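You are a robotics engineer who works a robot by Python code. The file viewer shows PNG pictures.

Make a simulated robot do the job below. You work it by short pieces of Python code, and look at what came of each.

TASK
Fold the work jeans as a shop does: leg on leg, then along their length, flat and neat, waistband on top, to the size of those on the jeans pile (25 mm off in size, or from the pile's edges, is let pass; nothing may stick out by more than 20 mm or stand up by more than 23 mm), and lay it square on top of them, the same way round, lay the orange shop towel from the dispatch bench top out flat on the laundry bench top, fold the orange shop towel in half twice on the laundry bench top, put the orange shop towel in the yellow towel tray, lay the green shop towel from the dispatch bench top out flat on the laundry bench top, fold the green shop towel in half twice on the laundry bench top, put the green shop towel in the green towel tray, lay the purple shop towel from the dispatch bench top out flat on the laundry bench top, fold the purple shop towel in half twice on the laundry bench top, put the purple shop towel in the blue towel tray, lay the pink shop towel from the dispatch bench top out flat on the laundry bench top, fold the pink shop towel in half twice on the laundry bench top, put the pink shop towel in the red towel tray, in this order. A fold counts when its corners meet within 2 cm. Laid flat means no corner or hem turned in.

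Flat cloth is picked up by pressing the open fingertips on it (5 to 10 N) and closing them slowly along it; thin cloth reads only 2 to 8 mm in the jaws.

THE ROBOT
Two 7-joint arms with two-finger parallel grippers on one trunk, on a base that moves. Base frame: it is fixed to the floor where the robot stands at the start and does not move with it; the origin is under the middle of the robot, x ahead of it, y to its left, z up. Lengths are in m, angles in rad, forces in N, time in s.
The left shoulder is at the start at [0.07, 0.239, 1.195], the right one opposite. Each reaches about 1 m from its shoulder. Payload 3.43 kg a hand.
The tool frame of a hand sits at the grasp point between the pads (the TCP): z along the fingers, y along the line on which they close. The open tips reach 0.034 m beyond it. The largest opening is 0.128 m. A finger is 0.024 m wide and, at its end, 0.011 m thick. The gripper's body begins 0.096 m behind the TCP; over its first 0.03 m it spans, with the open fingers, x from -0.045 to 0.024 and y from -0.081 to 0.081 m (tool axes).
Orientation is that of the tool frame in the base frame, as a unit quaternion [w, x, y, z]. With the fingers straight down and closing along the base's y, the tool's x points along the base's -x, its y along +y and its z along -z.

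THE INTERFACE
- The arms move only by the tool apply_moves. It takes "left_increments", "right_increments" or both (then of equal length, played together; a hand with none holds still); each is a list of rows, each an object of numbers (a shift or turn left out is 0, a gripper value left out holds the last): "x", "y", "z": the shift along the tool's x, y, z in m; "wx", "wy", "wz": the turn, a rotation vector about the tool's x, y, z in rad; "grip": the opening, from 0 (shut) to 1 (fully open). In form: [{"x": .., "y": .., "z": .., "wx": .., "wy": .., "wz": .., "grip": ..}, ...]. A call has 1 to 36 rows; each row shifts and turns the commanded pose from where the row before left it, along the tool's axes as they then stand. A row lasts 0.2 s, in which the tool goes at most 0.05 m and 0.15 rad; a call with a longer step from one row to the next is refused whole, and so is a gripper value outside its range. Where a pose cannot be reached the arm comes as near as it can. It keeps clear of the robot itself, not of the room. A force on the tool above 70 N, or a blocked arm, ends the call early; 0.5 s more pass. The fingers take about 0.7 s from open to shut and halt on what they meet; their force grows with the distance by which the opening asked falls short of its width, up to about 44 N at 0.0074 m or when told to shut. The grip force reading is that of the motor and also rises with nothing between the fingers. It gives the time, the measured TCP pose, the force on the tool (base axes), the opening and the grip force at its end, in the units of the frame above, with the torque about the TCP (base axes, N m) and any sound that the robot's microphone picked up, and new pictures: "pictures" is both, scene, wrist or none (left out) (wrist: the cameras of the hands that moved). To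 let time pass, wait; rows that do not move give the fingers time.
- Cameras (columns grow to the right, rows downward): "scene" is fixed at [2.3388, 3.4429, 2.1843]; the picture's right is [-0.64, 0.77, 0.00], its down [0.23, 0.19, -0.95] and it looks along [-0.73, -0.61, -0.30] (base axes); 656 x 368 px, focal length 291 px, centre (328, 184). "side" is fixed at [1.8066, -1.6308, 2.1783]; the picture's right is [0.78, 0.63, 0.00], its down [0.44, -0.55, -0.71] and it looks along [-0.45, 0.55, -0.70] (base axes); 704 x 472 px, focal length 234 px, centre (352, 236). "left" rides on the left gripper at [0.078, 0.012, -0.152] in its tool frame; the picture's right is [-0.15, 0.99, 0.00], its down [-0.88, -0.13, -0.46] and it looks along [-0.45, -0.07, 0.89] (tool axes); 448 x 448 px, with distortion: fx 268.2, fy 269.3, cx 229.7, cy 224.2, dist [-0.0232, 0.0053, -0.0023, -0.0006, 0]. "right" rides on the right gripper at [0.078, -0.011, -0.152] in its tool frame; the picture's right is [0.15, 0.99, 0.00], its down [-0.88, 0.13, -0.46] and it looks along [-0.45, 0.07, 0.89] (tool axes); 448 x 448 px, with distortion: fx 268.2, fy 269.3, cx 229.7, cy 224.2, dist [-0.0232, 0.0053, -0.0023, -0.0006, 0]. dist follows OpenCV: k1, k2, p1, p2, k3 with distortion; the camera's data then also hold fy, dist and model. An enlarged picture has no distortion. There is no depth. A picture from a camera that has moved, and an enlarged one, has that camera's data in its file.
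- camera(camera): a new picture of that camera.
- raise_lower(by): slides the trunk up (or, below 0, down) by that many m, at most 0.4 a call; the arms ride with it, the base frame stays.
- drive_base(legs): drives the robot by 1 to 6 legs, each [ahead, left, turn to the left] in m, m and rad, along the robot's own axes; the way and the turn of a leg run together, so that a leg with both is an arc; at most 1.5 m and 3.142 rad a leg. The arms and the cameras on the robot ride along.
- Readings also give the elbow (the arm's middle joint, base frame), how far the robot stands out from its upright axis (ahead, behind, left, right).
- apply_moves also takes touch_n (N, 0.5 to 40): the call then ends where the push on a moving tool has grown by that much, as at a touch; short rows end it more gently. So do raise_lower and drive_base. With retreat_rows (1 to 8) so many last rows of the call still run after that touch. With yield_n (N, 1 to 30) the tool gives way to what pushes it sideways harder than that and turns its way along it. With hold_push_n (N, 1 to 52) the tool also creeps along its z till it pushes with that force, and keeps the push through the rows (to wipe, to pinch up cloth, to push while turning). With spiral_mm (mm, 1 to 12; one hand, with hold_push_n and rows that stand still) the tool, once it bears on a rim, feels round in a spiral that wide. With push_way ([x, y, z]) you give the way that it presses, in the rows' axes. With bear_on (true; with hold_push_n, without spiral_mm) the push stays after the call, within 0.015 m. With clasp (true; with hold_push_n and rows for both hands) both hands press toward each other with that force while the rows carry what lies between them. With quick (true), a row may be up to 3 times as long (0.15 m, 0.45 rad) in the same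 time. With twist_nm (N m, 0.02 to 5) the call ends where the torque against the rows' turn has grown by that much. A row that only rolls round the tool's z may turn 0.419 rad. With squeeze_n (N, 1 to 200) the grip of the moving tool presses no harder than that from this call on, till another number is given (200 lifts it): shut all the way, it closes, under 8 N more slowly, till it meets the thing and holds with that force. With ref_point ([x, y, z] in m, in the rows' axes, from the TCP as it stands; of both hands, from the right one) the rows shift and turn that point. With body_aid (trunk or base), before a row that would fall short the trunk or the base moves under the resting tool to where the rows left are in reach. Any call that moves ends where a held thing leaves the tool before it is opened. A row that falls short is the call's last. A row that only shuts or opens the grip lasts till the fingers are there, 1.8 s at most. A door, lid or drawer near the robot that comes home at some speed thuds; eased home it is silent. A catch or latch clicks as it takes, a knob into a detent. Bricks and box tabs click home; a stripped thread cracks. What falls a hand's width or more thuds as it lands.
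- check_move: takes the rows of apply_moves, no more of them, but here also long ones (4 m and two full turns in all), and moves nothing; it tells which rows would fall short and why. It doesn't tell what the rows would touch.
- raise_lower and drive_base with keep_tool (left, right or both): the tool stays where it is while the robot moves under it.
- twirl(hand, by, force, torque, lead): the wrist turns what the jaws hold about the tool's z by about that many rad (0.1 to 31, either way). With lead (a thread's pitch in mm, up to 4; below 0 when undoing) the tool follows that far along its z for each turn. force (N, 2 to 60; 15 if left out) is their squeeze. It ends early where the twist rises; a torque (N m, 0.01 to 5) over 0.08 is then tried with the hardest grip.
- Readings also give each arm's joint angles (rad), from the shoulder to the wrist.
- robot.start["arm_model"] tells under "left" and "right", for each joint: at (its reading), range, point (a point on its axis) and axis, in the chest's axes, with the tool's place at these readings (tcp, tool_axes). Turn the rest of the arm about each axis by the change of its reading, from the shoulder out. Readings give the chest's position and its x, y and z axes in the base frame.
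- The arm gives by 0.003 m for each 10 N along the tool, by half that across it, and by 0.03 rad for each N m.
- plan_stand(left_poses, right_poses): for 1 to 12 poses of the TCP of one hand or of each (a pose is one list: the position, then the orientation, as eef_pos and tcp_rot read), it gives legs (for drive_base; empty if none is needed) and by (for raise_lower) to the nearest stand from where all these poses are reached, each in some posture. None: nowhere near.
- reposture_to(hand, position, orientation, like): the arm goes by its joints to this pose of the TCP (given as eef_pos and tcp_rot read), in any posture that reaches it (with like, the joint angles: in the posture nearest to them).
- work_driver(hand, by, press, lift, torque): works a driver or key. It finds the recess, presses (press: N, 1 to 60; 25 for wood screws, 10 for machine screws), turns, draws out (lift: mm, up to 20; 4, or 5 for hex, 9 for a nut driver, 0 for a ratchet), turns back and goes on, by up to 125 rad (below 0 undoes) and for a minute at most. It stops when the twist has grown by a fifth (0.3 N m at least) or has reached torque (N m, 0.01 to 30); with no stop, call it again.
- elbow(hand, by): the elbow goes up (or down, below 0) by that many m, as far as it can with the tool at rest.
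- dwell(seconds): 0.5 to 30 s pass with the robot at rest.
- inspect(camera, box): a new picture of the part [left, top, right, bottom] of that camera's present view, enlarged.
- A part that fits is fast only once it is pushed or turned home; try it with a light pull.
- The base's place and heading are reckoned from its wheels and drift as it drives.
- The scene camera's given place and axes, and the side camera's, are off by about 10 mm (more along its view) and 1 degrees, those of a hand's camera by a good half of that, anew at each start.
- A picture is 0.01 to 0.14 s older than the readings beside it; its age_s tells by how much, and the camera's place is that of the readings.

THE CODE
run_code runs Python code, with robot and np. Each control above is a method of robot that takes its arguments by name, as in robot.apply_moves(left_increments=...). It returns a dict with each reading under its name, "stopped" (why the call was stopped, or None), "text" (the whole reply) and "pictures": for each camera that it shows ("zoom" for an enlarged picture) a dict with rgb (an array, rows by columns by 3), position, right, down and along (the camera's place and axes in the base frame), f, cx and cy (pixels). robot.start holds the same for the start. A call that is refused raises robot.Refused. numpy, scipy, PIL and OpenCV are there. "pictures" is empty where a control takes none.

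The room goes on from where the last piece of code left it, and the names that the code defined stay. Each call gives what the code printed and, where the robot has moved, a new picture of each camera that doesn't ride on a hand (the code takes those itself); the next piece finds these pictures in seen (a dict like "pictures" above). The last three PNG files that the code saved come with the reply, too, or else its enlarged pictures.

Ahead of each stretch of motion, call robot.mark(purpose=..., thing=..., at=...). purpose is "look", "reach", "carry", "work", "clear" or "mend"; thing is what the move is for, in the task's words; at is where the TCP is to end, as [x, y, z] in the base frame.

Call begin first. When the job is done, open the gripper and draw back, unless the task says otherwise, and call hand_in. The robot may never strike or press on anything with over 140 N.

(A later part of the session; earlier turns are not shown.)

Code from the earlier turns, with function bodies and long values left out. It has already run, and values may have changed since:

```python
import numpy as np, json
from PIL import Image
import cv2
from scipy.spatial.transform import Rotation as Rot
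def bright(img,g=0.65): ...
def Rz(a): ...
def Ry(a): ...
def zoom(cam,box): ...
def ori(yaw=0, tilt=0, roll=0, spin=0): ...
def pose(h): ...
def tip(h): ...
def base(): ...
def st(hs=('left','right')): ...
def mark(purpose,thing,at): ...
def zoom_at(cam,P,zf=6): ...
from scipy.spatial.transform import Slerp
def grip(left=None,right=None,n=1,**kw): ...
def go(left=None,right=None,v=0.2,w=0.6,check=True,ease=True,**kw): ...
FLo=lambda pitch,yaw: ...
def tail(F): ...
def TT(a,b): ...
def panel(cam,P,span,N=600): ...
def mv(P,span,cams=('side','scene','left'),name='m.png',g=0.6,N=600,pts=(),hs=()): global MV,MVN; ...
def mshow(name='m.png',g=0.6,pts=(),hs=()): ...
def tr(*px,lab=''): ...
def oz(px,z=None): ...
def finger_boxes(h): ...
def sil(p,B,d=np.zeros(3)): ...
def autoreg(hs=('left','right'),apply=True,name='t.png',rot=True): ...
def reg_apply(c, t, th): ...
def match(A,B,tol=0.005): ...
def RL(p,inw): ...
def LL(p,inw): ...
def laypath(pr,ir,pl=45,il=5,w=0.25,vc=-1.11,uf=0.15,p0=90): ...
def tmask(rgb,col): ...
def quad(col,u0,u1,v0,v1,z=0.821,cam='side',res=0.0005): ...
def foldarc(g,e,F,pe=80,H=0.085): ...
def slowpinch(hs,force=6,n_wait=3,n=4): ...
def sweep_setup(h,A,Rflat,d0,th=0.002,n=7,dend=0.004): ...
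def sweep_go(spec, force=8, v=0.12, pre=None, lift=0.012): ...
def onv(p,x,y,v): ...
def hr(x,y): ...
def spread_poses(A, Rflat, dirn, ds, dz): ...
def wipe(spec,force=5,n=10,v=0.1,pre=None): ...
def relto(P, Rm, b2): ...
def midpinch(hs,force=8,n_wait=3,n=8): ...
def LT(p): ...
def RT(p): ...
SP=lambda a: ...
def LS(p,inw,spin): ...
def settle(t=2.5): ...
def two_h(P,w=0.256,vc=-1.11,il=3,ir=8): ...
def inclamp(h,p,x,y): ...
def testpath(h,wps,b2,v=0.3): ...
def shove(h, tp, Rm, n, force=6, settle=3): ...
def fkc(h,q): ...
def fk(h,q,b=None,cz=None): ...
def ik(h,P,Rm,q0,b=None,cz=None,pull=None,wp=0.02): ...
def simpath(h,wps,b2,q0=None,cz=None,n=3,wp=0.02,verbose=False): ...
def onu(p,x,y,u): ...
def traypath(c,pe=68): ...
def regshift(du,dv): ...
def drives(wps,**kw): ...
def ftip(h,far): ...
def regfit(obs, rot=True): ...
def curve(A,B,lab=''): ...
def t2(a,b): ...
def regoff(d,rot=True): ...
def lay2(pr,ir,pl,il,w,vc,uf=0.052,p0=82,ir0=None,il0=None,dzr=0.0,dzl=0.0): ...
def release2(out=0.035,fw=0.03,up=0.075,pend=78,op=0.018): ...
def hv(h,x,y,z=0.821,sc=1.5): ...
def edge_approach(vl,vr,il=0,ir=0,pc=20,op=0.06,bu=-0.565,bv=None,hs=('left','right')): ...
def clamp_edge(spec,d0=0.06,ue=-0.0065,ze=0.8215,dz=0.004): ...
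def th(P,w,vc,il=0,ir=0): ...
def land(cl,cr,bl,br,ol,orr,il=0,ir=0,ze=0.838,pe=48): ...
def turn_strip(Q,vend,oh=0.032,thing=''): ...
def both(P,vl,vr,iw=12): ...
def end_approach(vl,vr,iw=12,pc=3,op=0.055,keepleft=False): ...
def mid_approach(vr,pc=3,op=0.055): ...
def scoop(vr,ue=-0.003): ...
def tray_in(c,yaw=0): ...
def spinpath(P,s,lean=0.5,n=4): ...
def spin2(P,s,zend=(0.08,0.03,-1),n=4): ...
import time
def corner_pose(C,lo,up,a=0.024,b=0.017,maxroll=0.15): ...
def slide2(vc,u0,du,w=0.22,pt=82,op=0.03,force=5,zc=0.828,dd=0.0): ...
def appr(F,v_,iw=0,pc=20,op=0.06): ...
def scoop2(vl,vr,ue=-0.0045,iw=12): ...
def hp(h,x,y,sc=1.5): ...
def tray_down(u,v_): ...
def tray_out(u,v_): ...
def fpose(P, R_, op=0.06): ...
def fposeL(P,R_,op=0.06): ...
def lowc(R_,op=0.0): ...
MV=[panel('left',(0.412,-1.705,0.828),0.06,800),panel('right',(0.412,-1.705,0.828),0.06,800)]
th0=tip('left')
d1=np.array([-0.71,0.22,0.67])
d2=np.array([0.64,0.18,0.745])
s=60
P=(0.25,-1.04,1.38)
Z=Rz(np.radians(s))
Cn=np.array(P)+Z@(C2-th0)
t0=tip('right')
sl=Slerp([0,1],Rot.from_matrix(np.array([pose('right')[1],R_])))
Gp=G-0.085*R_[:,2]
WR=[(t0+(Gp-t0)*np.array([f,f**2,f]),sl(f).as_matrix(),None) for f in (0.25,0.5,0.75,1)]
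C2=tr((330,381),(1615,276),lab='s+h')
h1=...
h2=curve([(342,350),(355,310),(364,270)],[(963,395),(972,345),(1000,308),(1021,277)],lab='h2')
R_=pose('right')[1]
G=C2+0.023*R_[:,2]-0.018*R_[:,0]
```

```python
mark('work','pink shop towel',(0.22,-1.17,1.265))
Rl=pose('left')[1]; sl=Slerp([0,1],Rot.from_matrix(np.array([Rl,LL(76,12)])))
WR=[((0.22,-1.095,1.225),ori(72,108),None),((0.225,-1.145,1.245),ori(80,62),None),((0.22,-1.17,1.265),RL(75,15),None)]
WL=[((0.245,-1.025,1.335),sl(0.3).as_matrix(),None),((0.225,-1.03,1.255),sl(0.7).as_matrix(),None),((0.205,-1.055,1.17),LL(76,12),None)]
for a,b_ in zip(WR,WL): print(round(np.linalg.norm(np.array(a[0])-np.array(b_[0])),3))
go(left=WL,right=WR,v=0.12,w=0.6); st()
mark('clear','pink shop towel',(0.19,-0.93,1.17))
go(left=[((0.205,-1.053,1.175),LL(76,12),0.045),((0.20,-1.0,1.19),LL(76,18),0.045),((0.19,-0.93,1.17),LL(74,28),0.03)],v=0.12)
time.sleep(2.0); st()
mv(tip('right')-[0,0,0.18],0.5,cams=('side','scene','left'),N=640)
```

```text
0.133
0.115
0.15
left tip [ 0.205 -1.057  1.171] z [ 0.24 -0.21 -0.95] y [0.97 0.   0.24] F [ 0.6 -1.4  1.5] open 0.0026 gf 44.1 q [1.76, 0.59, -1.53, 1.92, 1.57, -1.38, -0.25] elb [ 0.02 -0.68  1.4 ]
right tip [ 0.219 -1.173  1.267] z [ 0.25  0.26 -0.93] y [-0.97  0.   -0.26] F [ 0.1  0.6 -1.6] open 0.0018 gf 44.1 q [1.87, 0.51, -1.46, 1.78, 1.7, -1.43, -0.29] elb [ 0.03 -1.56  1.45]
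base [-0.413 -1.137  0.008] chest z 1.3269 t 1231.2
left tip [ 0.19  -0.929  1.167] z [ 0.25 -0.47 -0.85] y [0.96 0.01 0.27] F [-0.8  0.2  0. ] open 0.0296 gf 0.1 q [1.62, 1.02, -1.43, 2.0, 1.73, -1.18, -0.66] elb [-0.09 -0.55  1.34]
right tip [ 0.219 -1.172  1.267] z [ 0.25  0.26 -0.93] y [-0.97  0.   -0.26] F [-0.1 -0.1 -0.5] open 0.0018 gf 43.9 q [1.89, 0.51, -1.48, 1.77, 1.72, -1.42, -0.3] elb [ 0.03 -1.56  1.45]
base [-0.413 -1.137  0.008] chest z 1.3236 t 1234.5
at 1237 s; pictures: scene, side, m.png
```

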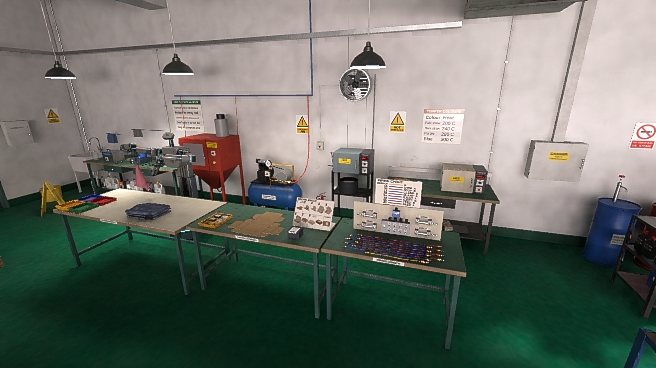

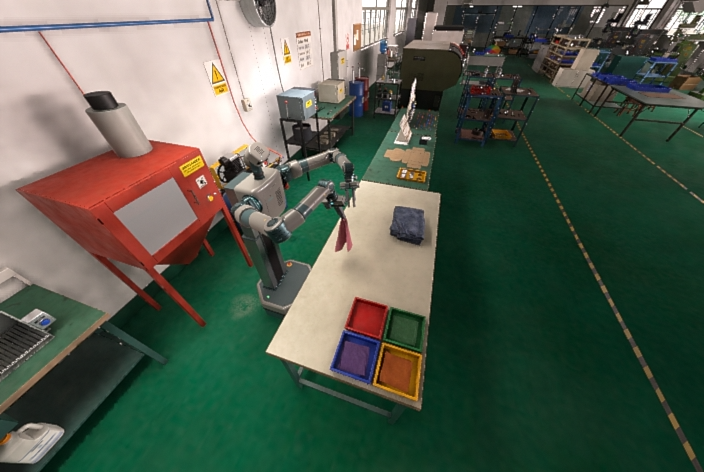

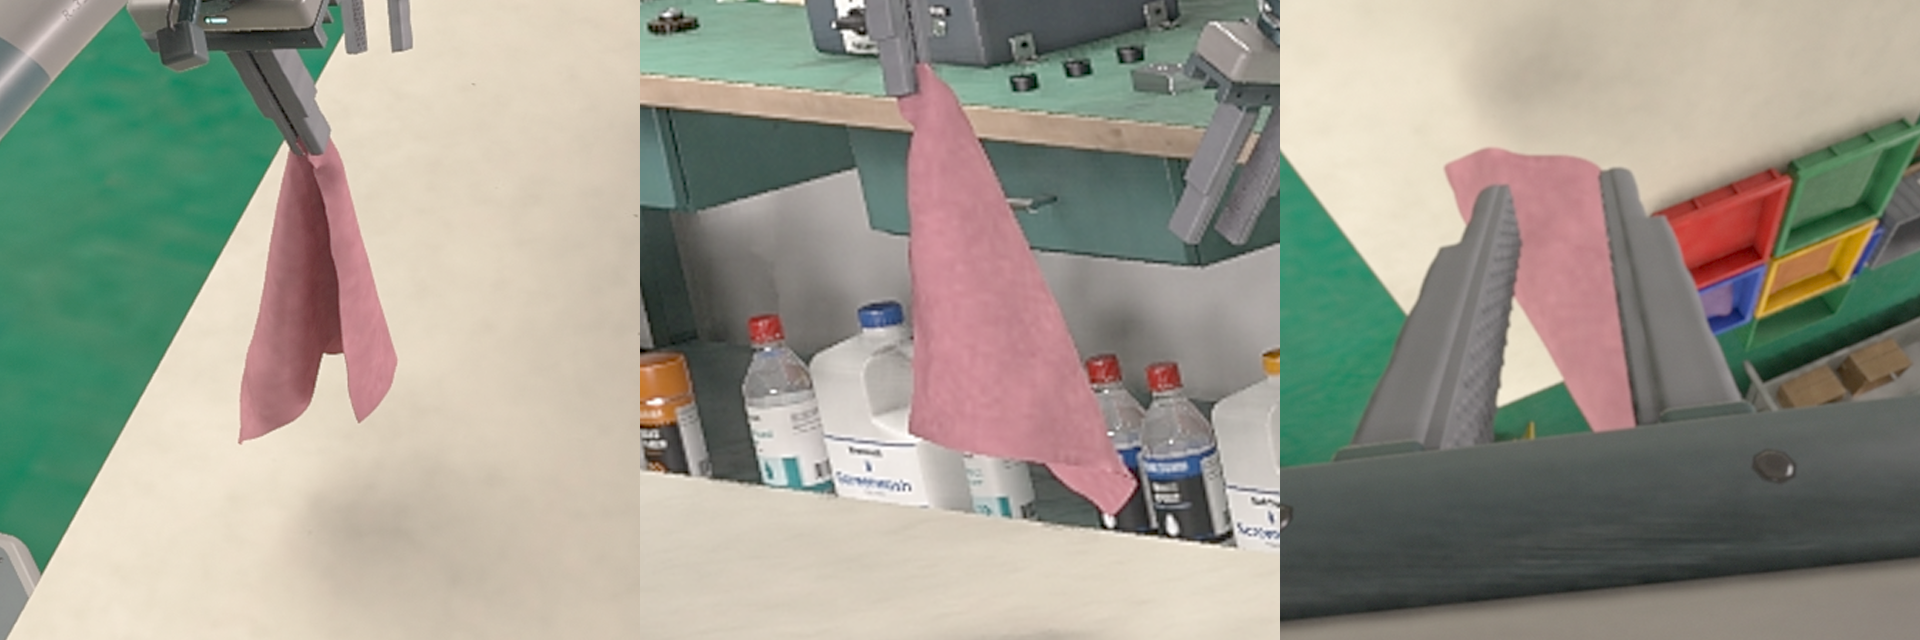

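```python
mv(tip('right')-[0,-0.02,0.17],0.42,cams=('side','scene','right'),N=680)
p=zoom_at('side',tip('right')-[0,0,0.02],10); Image.fromarray(bright(p['rgb'],0.6)).save('a.png')
```

```text
at 1239 s; pictures: a.png
```

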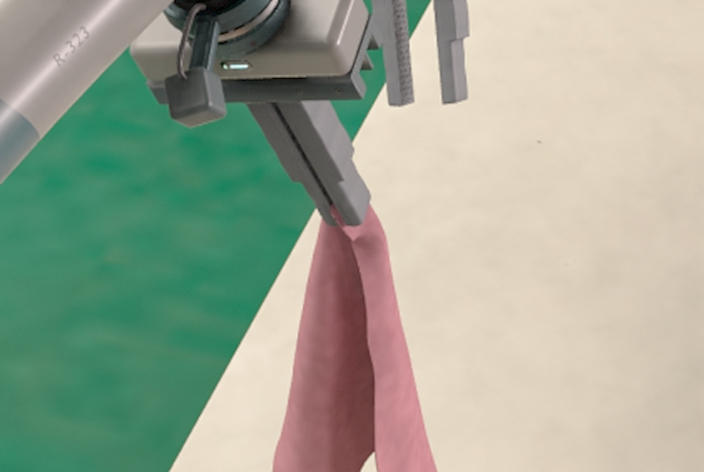

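```python
mv(tip('right')-[0,-0.02,0.17],0.42,cams=('side','scene','right'),N=680,name='m2.png')
```

```text
at 1239 s; pictures: none, as the robot has not moved
```

```python
mshow('m.png')
p=zoom('right',[140,120,320,300]); Image.fromarray(cv2.resize(bright(p['rgb'],0.6),None,fx=1.6,fy=1.6,interpolation=cv2.INTER_CUBIC)).save('a.png')
```

```text
at 1239 s; pictures: a.png
```

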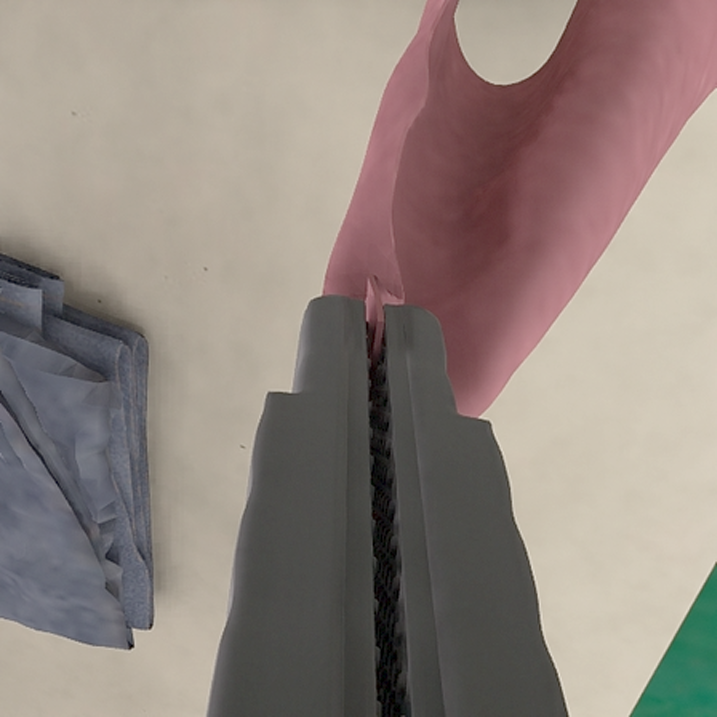

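```python
mv(tip('right')-[0,-0.02,0.19],0.40,cams=('side','scene','right'),N=640)
```

```text
at 1239 s; pictures: m.png
```

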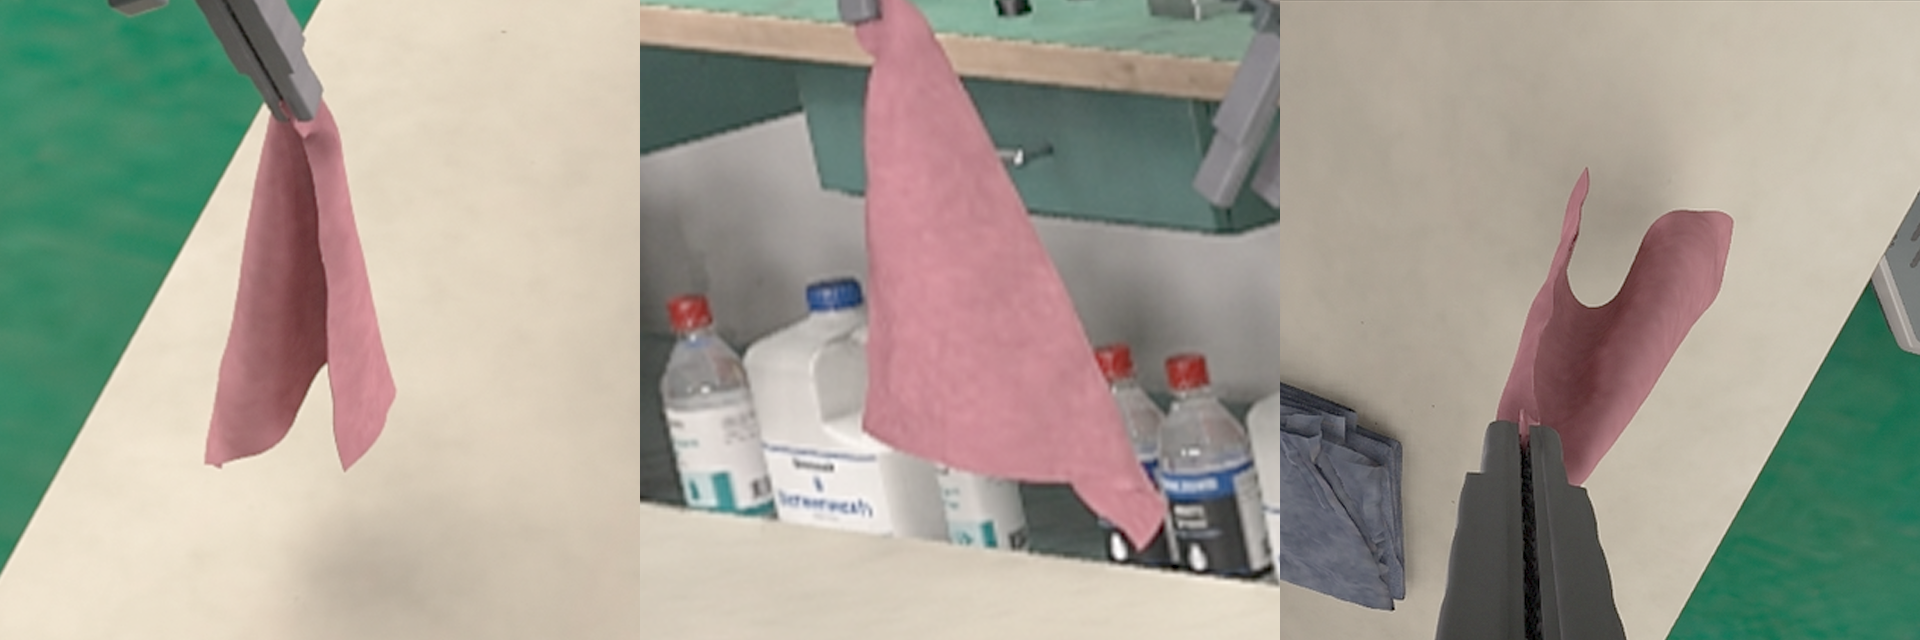

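```python
match(dict(a=(345,471),b=(396,392),c=(205,463),d=(222,467),e=(327,365)),dict(A=(864,428),B=(1145,552),C=(1166,512),D=(1072,484),P=(1587,167),Q=(1733,220),R=(1718,290),S=(1595,308),T=(1680,211)),tol=0.005)
match(dict(A=(864,428),B=(1145,552),C=(1166,512),D=(1072,484)),dict(P=(1587,167),Q=(1733,220),R=(1718,290),S=(1595,308),T=(1680,211)),tol=0.005)
mv((0.18,-1.12,0.97),0.30,cams=('side','scene','left'),N=640)
```

```text
a A [ 0.254 -1.21   1.01 ] 0.0008 d to L 0.329 R 0.262
a P [ 0.254 -1.209  1.008] 0.0008 d to L 0.328 R 0.264
c B [ 0.131 -1.143  0.898] 0.0048 d to L 0.349 R 0.380
c D [ 0.146 -1.178  0.943] 0.0023 d to L 0.338 R 0.331
c Q [ 0.149 -1.186  0.955] 0.0008 d to L 0.335 R 0.319
d B [ 0.139 -1.138  0.897] 0.0003 d to L 0.345 R 0.379
d D [ 0.154 -1.174  0.943] 0.0021 d to L 0.334 R 0.330
d Q [ 0.153 -1.182  0.948] 0.0046 d to L 0.337 R 0.326
d R [ 0.128 -1.103  0.857] 0.0038 d to L 0.361 R 0.425
e D [ 0.206 -1.098  0.973] 0.0049 d to L 0.258 R 0.303
A P [ 0.254 -1.209  1.011] 0.0002 d to L 0.327 R 0.261
C R [ 0.136 -1.122  0.924] 0.0028 d to L 0.315 R 0.357
D Q [ 0.148 -1.182  0.941] 0.0012 d to L 0.341 R 0.333
at 1239 s; pictures: m.png
```

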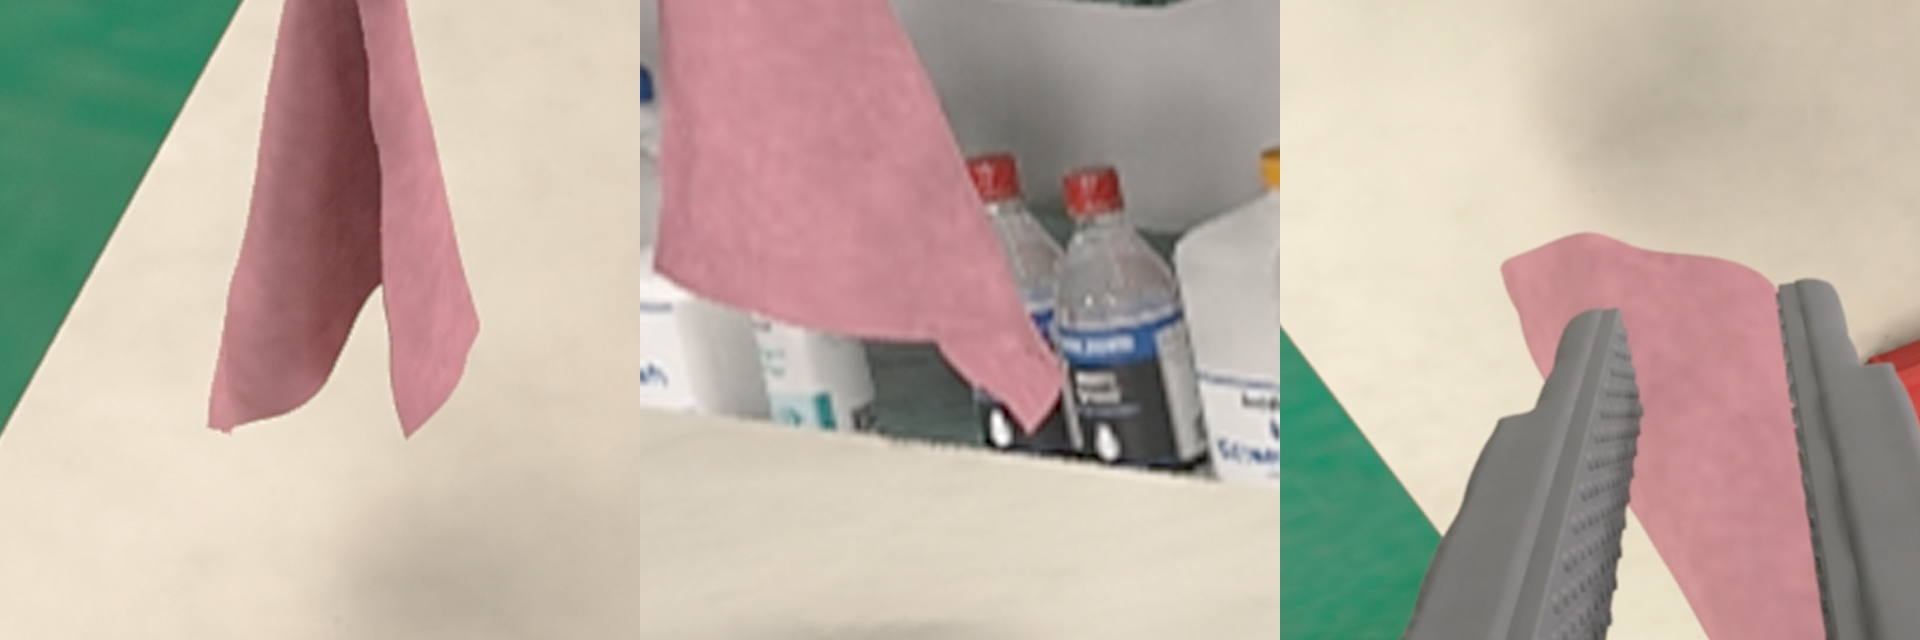

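```python
mv((0.2,-1.14,1.07),0.42,cams=('scene','left'),N=900)
def enh(im):
    g=im.astype(float); m=(g[...,0]>g[...,1]*1.18)
    L=cv2.GaussianBlur(g.mean(2),(0,0),1.2); lo,hi=np.percentile(L[m],[2,98]); 
    return np.clip((L-lo)/(hi-lo)*200+30,0,255).astype(np.uint8)
Image.fromarray(np.hstack([enh(p['rgb']) for p in MV])).save('a.png')
```

```text
at 1239 s; pictures: m.png, a.png
```

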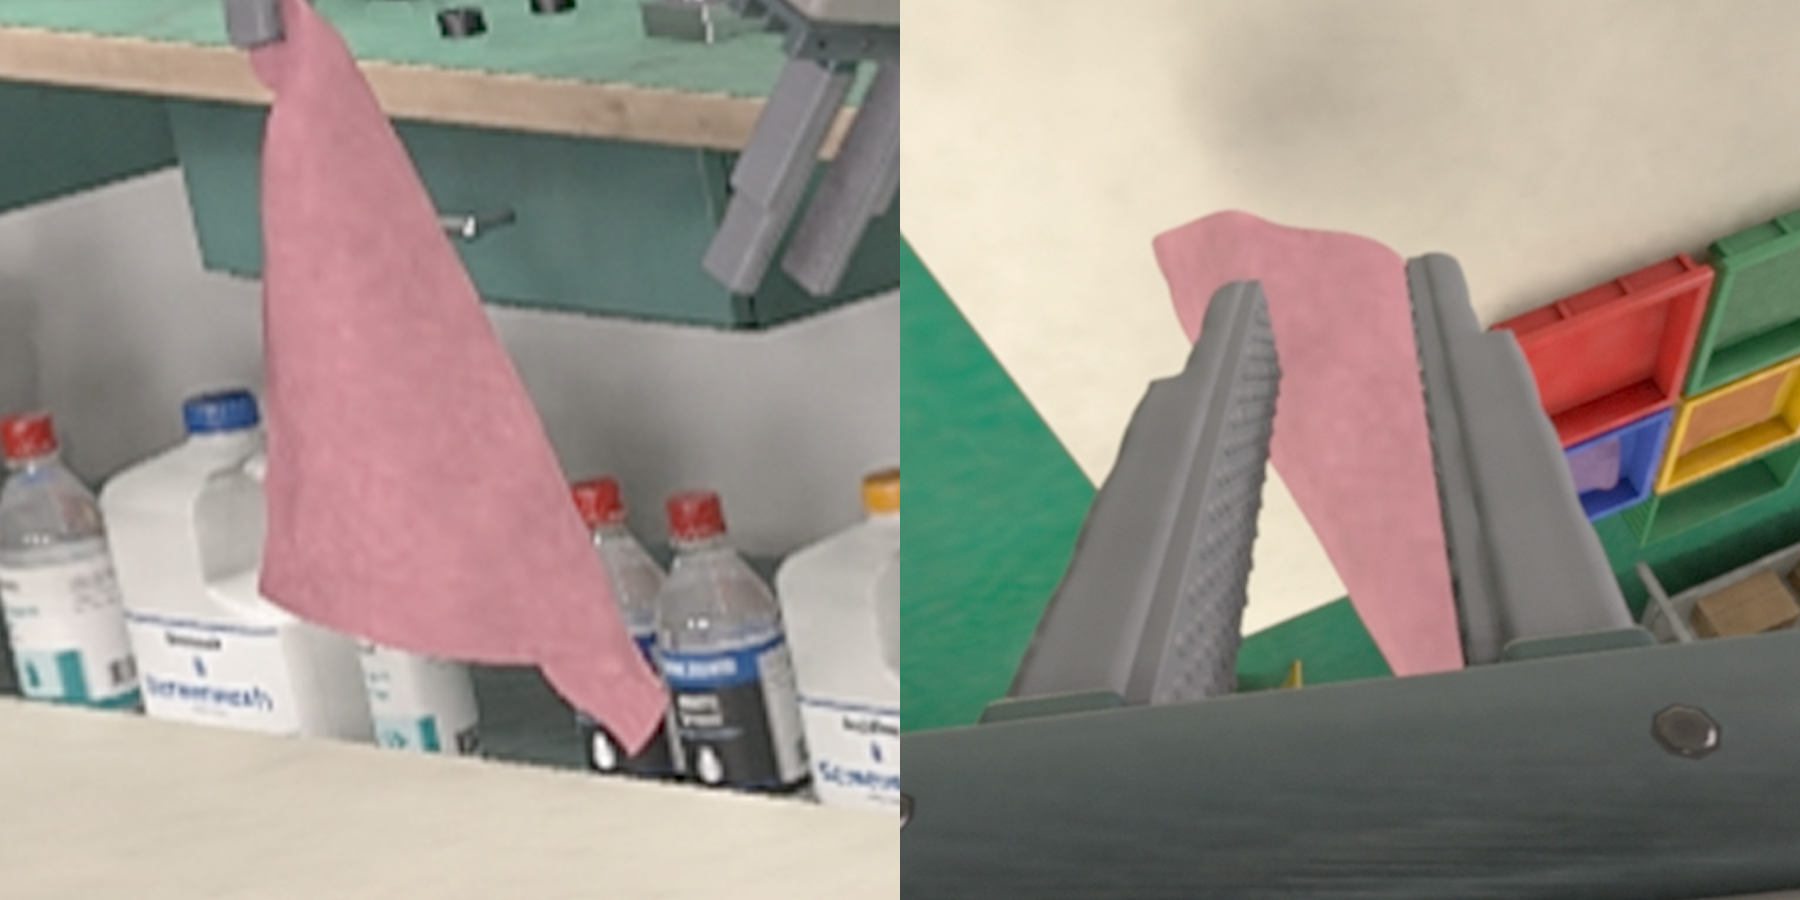

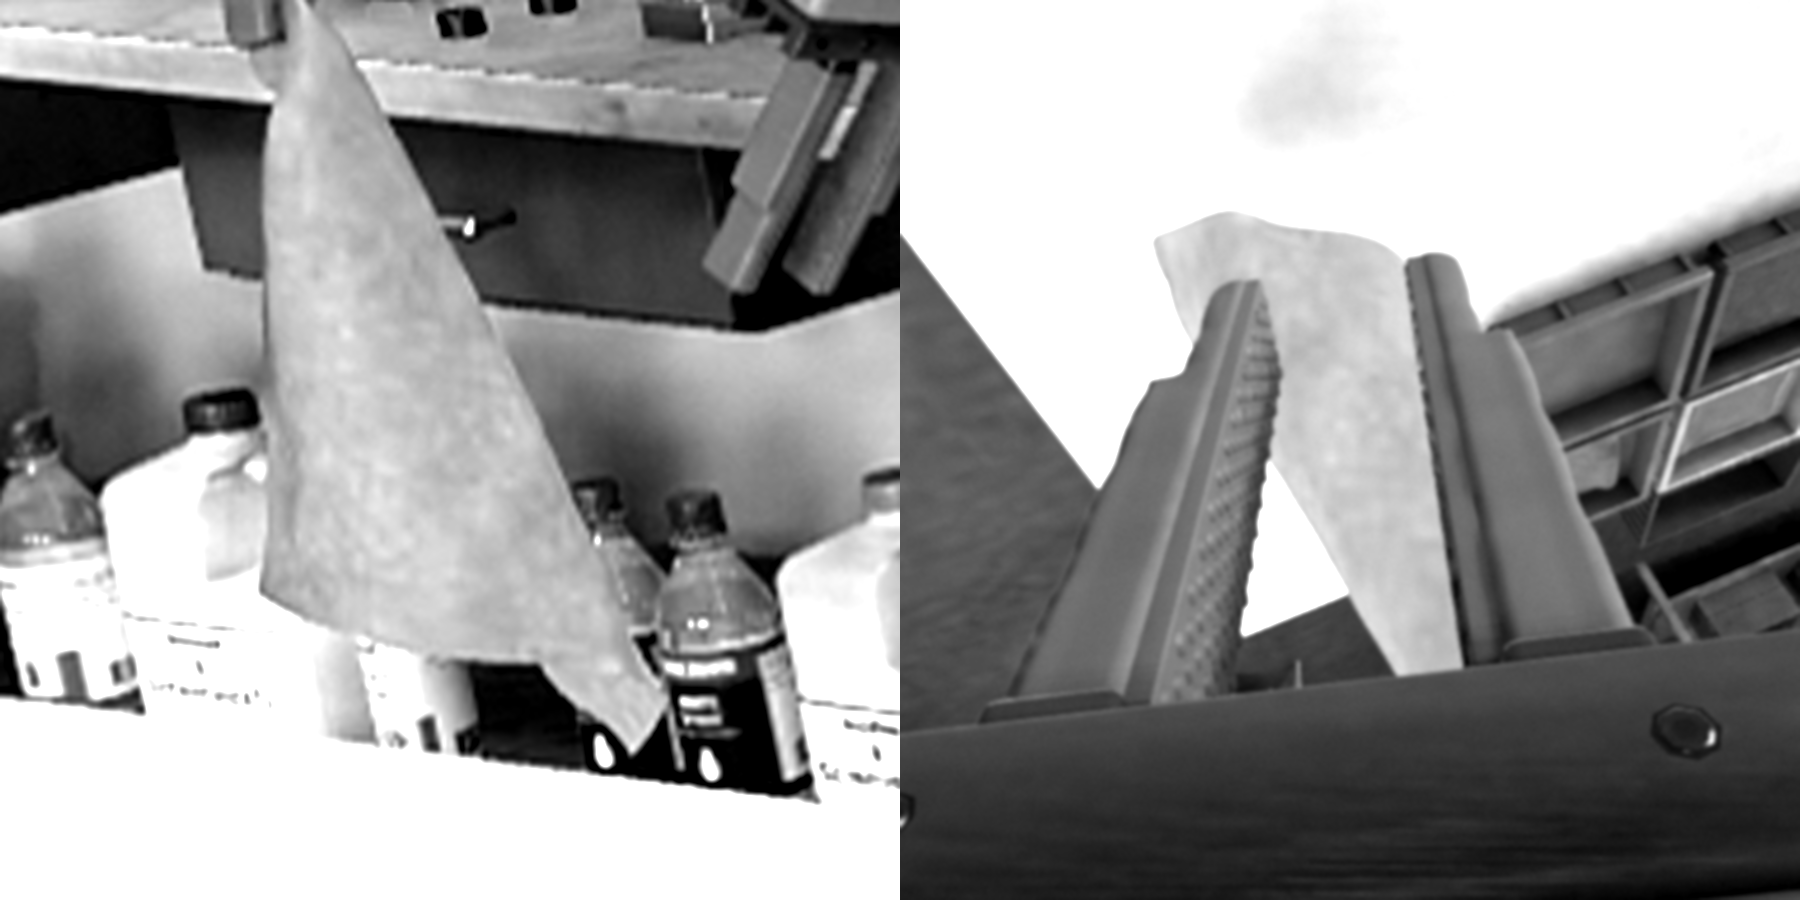

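```python
mv((0.22,-1.17,1.0),0.22,cams=('side','right'),N=900,g=0.5)
Image.fromarray(np.hstack([enh(p['rgb']) for p in MV])).save('a.png')
```

```text
at 1239 s; pictures: m.png, a.png
```

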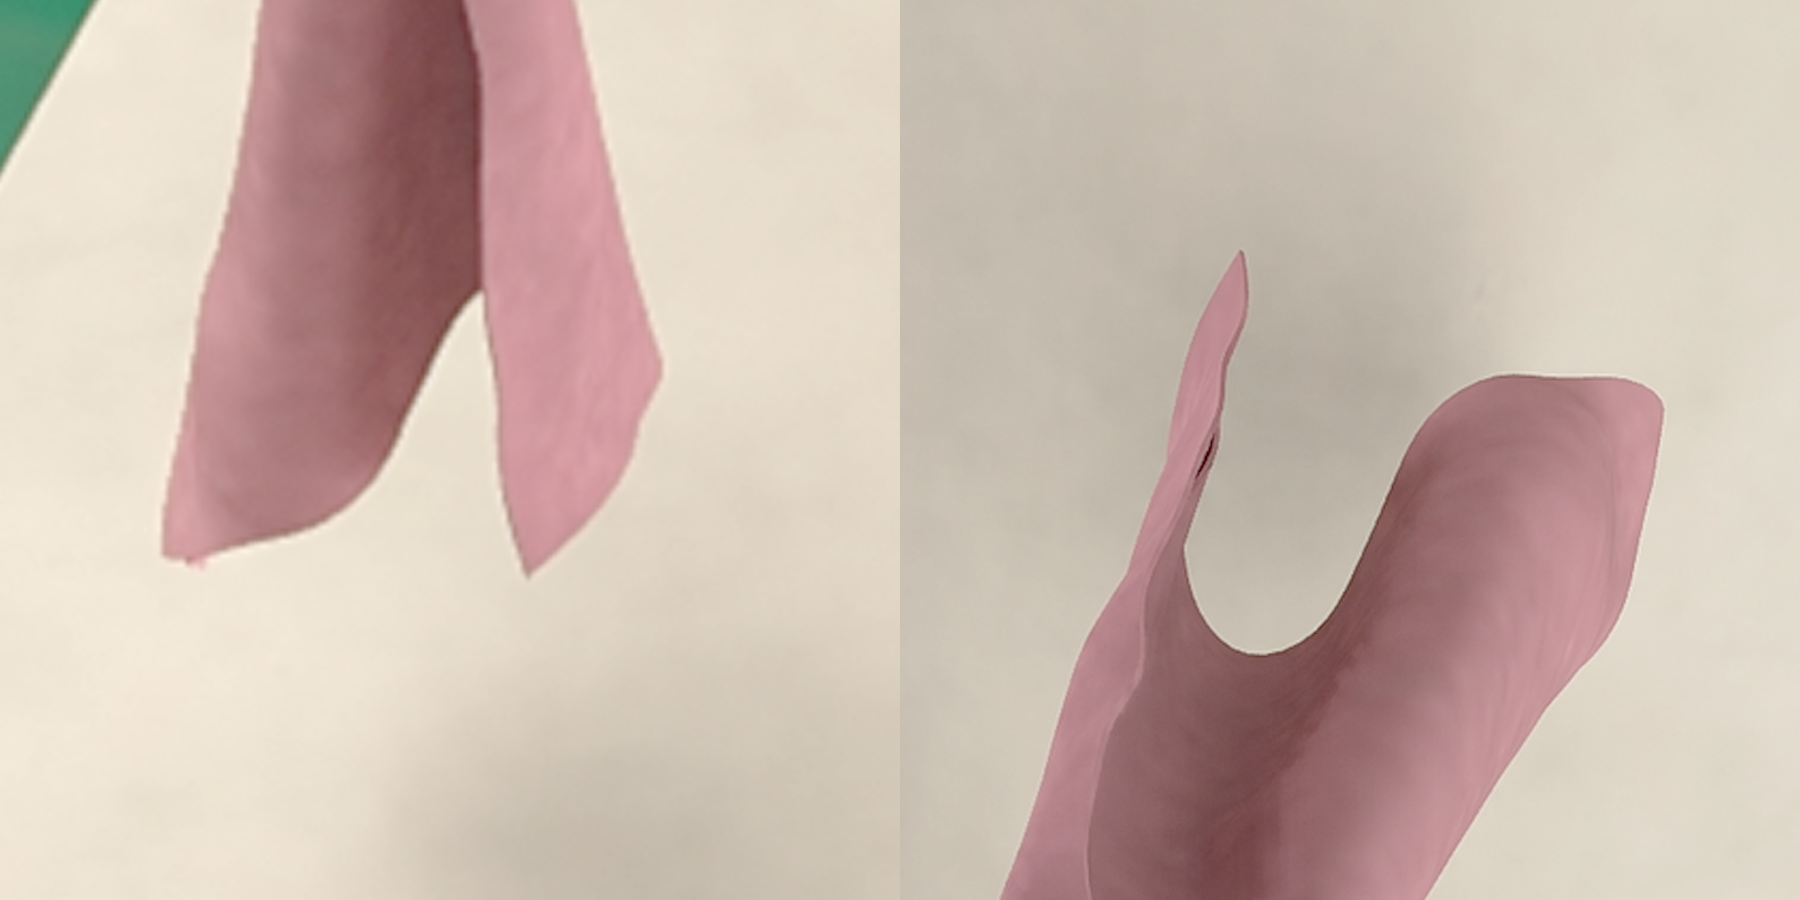

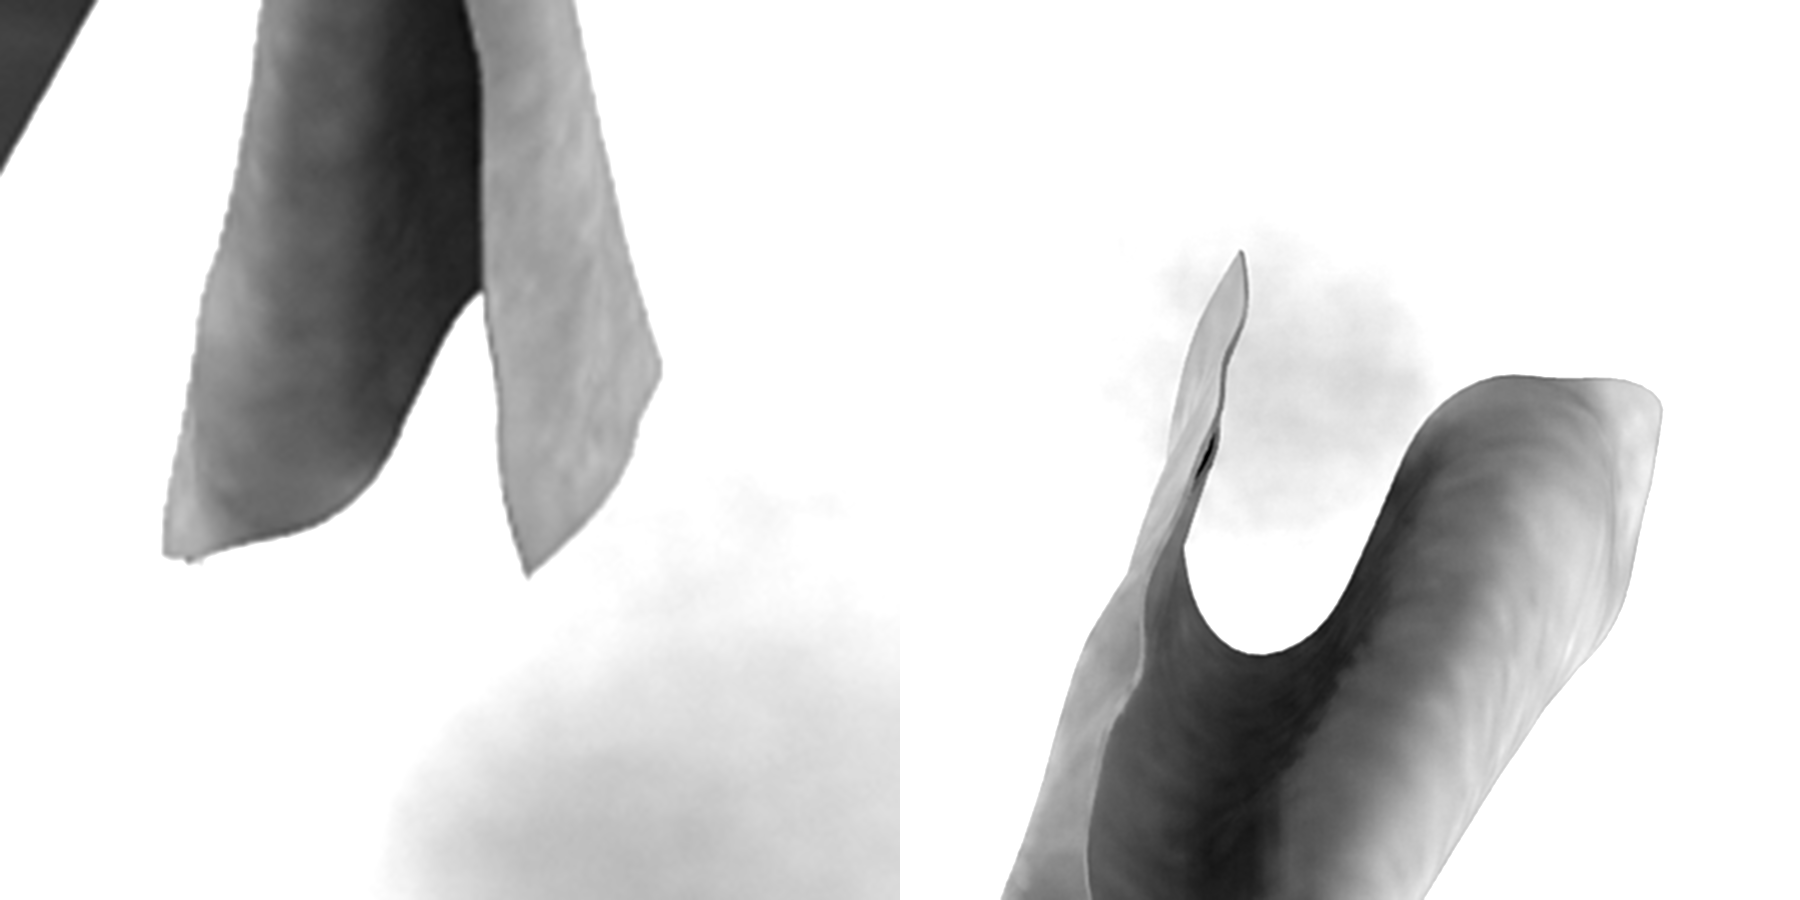

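```python
mv(tip('right')-[0,-0.0,0.025],0.12,cams=('side','scene','right'),N=640,g=0.5)
Image.fromarray(np.hstack([enh(p['rgb']) for p in MV])).save('a.png')
```

```text
at 1239 s; pictures: m.png, a.png
```

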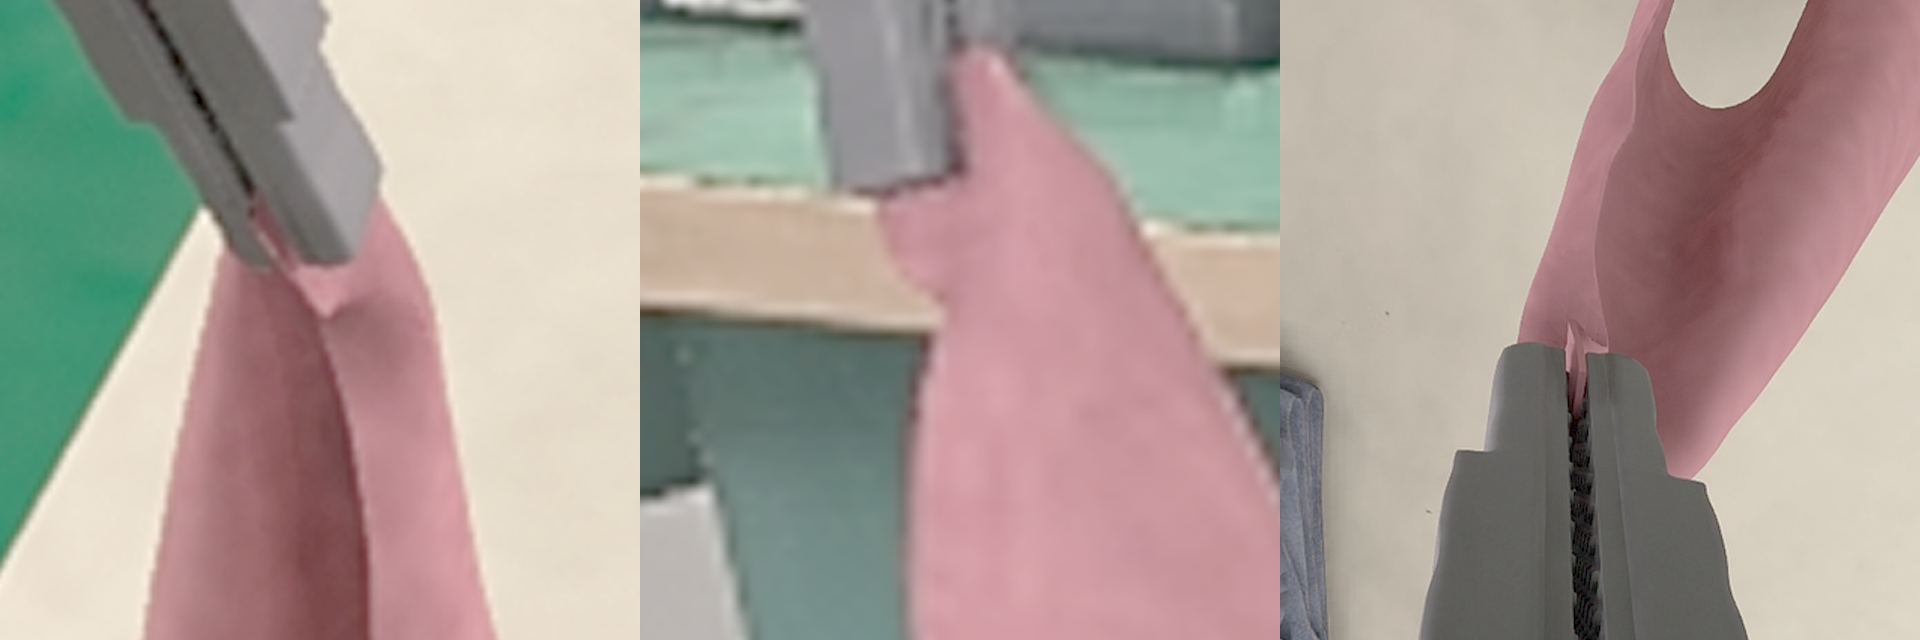

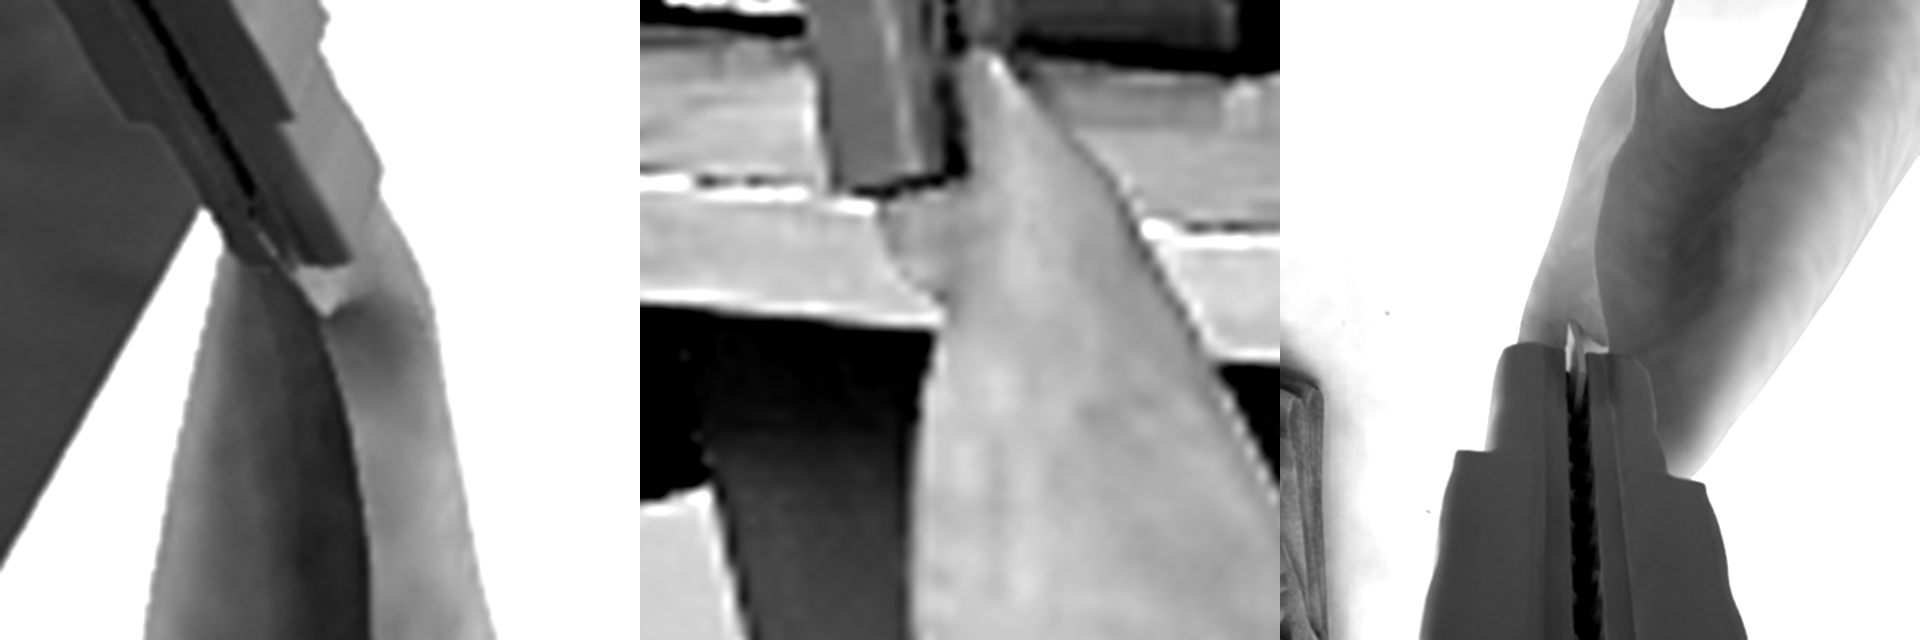

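```python
def RI(p,inw): return FLo(p,0)@Ry(np.radians(inw))
print(np.round(RI(63,55),2))
print([ (j['range']) for j in robot.start['arm_model']['right']['joints']] if 'joints' in robot.start['arm_model']['right'] else robot.start['arm_model']['right'].keys())
Rh=pose('right')[1]; th0=tip('right'); vc=-1.09
W=spin2((0.27,-1.13,1.27),-180,zend=(0.0,0.05,-1),n=6)
o,q=simpath('right',[(w[0],w[1]) for w in W],base(),verbose=False); print(o,np.round(q,2))
for inw,pr in ((45,58),(55,63),(60,65)):
    Pp=[(0.42,1.15,0.0),(0.465,1.115,0.1),(0.445,1.07,0.22),(0.385,0.995,0.5),(0.28,0.90,0.85),(0.19,0.856,1),(0.15,0.843,1)]
    WW=[((0.30,vc-0.115,1.17),RI(82,inw))]+[((u-0.098,vc-0.13,z),RI(82+(pr-82)*s,inw)) for u,z,s in Pp]
    print(inw); o,q2=simpath('right',WW,base(),q0=q,verbose=True,n=5); print(o)
```

```text
[[-0.37  0.89  0.26]
 [ 0.57  0.    0.82]
 [ 0.73  0.45 -0.51]]
dict_keys(['at', 'range', 'point', 'axis', 'slides', 'tcp', 'tool_axes'])
[0.6, 0.56, 0.51, 0.47, 0.43, 0.39] [ 2.    0.14 -1.75  1.1   2.03 -1.62  2.48]
45
    [ 1.41  0.64 -1.21  1.46  1.9  -1.19  2.26] [ 0.02 -1.6   1.28]
    [ 1.37  0.61 -1.16  1.36  1.89 -1.23  2.17] [ 0.02 -1.59  1.26]
    [ 1.31  0.52 -1.09  1.17  1.82 -1.25  2.02] [ 0.04 -1.56  1.24]
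    [ 1.19  0.57 -1.06  1.3   1.74 -1.16  2.03] [ 0.01 -1.58  1.2 ]
    [ 0.92  0.66 -0.94  1.6   1.51 -1.03  2.07] [-0.05 -1.61  1.13]
    [ 0.37  0.59 -0.54  1.9   1.14 -1.06  1.97] [-0.18 -1.6   0.99]
    [ 0.05  0.55 -0.4   2.07  1.   -1.02  1.86] [-0.29 -1.58  0.95]
    [-0.07  0.54 -0.38  2.13  0.96 -1.    1.84] [-0.33 -1.58  0.95]
[0.51, 0.76, 0.76, 0.78, 0.88, 0.62, 0.45, 0.38]
55
    [ 1.25  0.63 -1.    1.43  1.94 -1.2   2.15] [ 0.01 -1.6   1.23]
    [ 1.22  0.6  -0.96  1.32  1.93 -1.25  2.06] [ 0.01 -1.59  1.22]
    [ 1.19  0.49 -0.9   1.1   1.87 -1.29  1.89] [ 0.03 -1.55  1.2 ]
    [ 1.08  0.53 -0.87  1.21  1.82 -1.22  1.87] [ 0.01 -1.57  1.16]
    [ 0.84  0.61 -0.81  1.47  1.7  -1.07  1.85] [-0.06 -1.6   1.1 ]
    [ 0.45  0.67 -0.67  1.75  1.51 -0.92  1.77] [-0.17 -1.62  1.02]
    [ 0.17  0.69 -0.57  1.93  1.39 -0.84  1.73] [-0.26 -1.63  0.99]
    [ 0.06  0.72 -0.56  1.99  1.35 -0.8   1.72] [-0.29 -1.64  0.99]
[0.51, 0.76, 0.72, 0.73, 0.82, 0.76, 0.59, 0.52]
60
    [ 1.16  0.62 -0.89  1.41  1.95 -1.21  2.1 ] [ 0.  -1.6  1.2]
    [ 1.14  0.58 -0.86  1.3   1.94 -1.26  2.01] [ 0.01 -1.59  1.19]
    [ 1.14  0.47 -0.81  1.06  1.89 -1.32  1.83] [ 0.02 -1.55  1.18]
    [ 1.03  0.5  -0.78  1.16  1.85 -1.26  1.8 ] [ 0.   -1.56  1.15]
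    [ 0.79  0.57 -0.71  1.4   1.77 -1.13  1.76] [-0.06 -1.59  1.08]
    [ 0.43  0.63 -0.61  1.67  1.63 -0.98  1.65] [-0.17 -1.61  1.01]
    [ 0.17  0.68 -0.56  1.85  1.56 -0.87  1.59] [-0.25 -1.63  0.99]
    [ 0.08  0.72 -0.57  1.92  1.55 -0.8   1.57] [-0.29 -1.64  0.99]
[0.52, 0.74, 0.69, 0.7, 0.78, 0.84, 0.67, 0.6]
at 1239 s; pictures: none, as the robot has not moved
```

```python
mark('reach','pink shop towel',(0.235,-1.10,1.02))
W=spin2((0.27,-1.13,1.27),-180,zend=(0.0,0.0,-1),n=6)
tl=tip('left'); sl=Slerp([0,1],Rot.from_matrix(np.array([pose('left')[1],LL(80,56)]))); E=np.array([0.225,-0.975,1.09])
WL=[(tl+(E-tl)*np.array([f,f**3,f]),sl(f).as_matrix(),0.028) for f in np.linspace(0,1,7)[1:]]
go(left=WL,right=W,v=0.12,w=0.62); time.sleep(2.5); st()
mv((0.25,-1.11,1.03),0.34,cams=('side','scene','left'),N=640)
p=zoom('right',[100,20,360,280]); Image.fromarray(cv2.resize(bright(p['rgb'],0.6),None,fx=1.6,fy=1.6,interpolation=cv2.INTER_CUBIC)).save('a.png')
```

```text
left tip [ 0.224 -0.975  1.09 ] z [ 0.1  -0.82 -0.56] y [ 0.98 -0.    0.17] F [-0.6  0.1  0.7] open 0.0279 gf 0.0 q [1.24, 0.96, -1.3, 1.69, 2.17, -0.94, -1.24] elb [-0.09 -0.56  1.24]
right tip [ 0.27  -1.129  1.273] z [-0.  0. -1.] y [ 1.    0.03 -0.  ] F [ 0.5  0.1 -1.1] open 0.0018 gf 44.1 q [2.05, 0.12, -1.83, 1.11, 2.08, -1.61, 2.49] elb [ 0.04 -1.39  1.51]
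base [-0.413 -1.137  0.008] chest z 1.3253 t 1245.5
at 1248 s; pictures: scene, side, m.png, a.png
```

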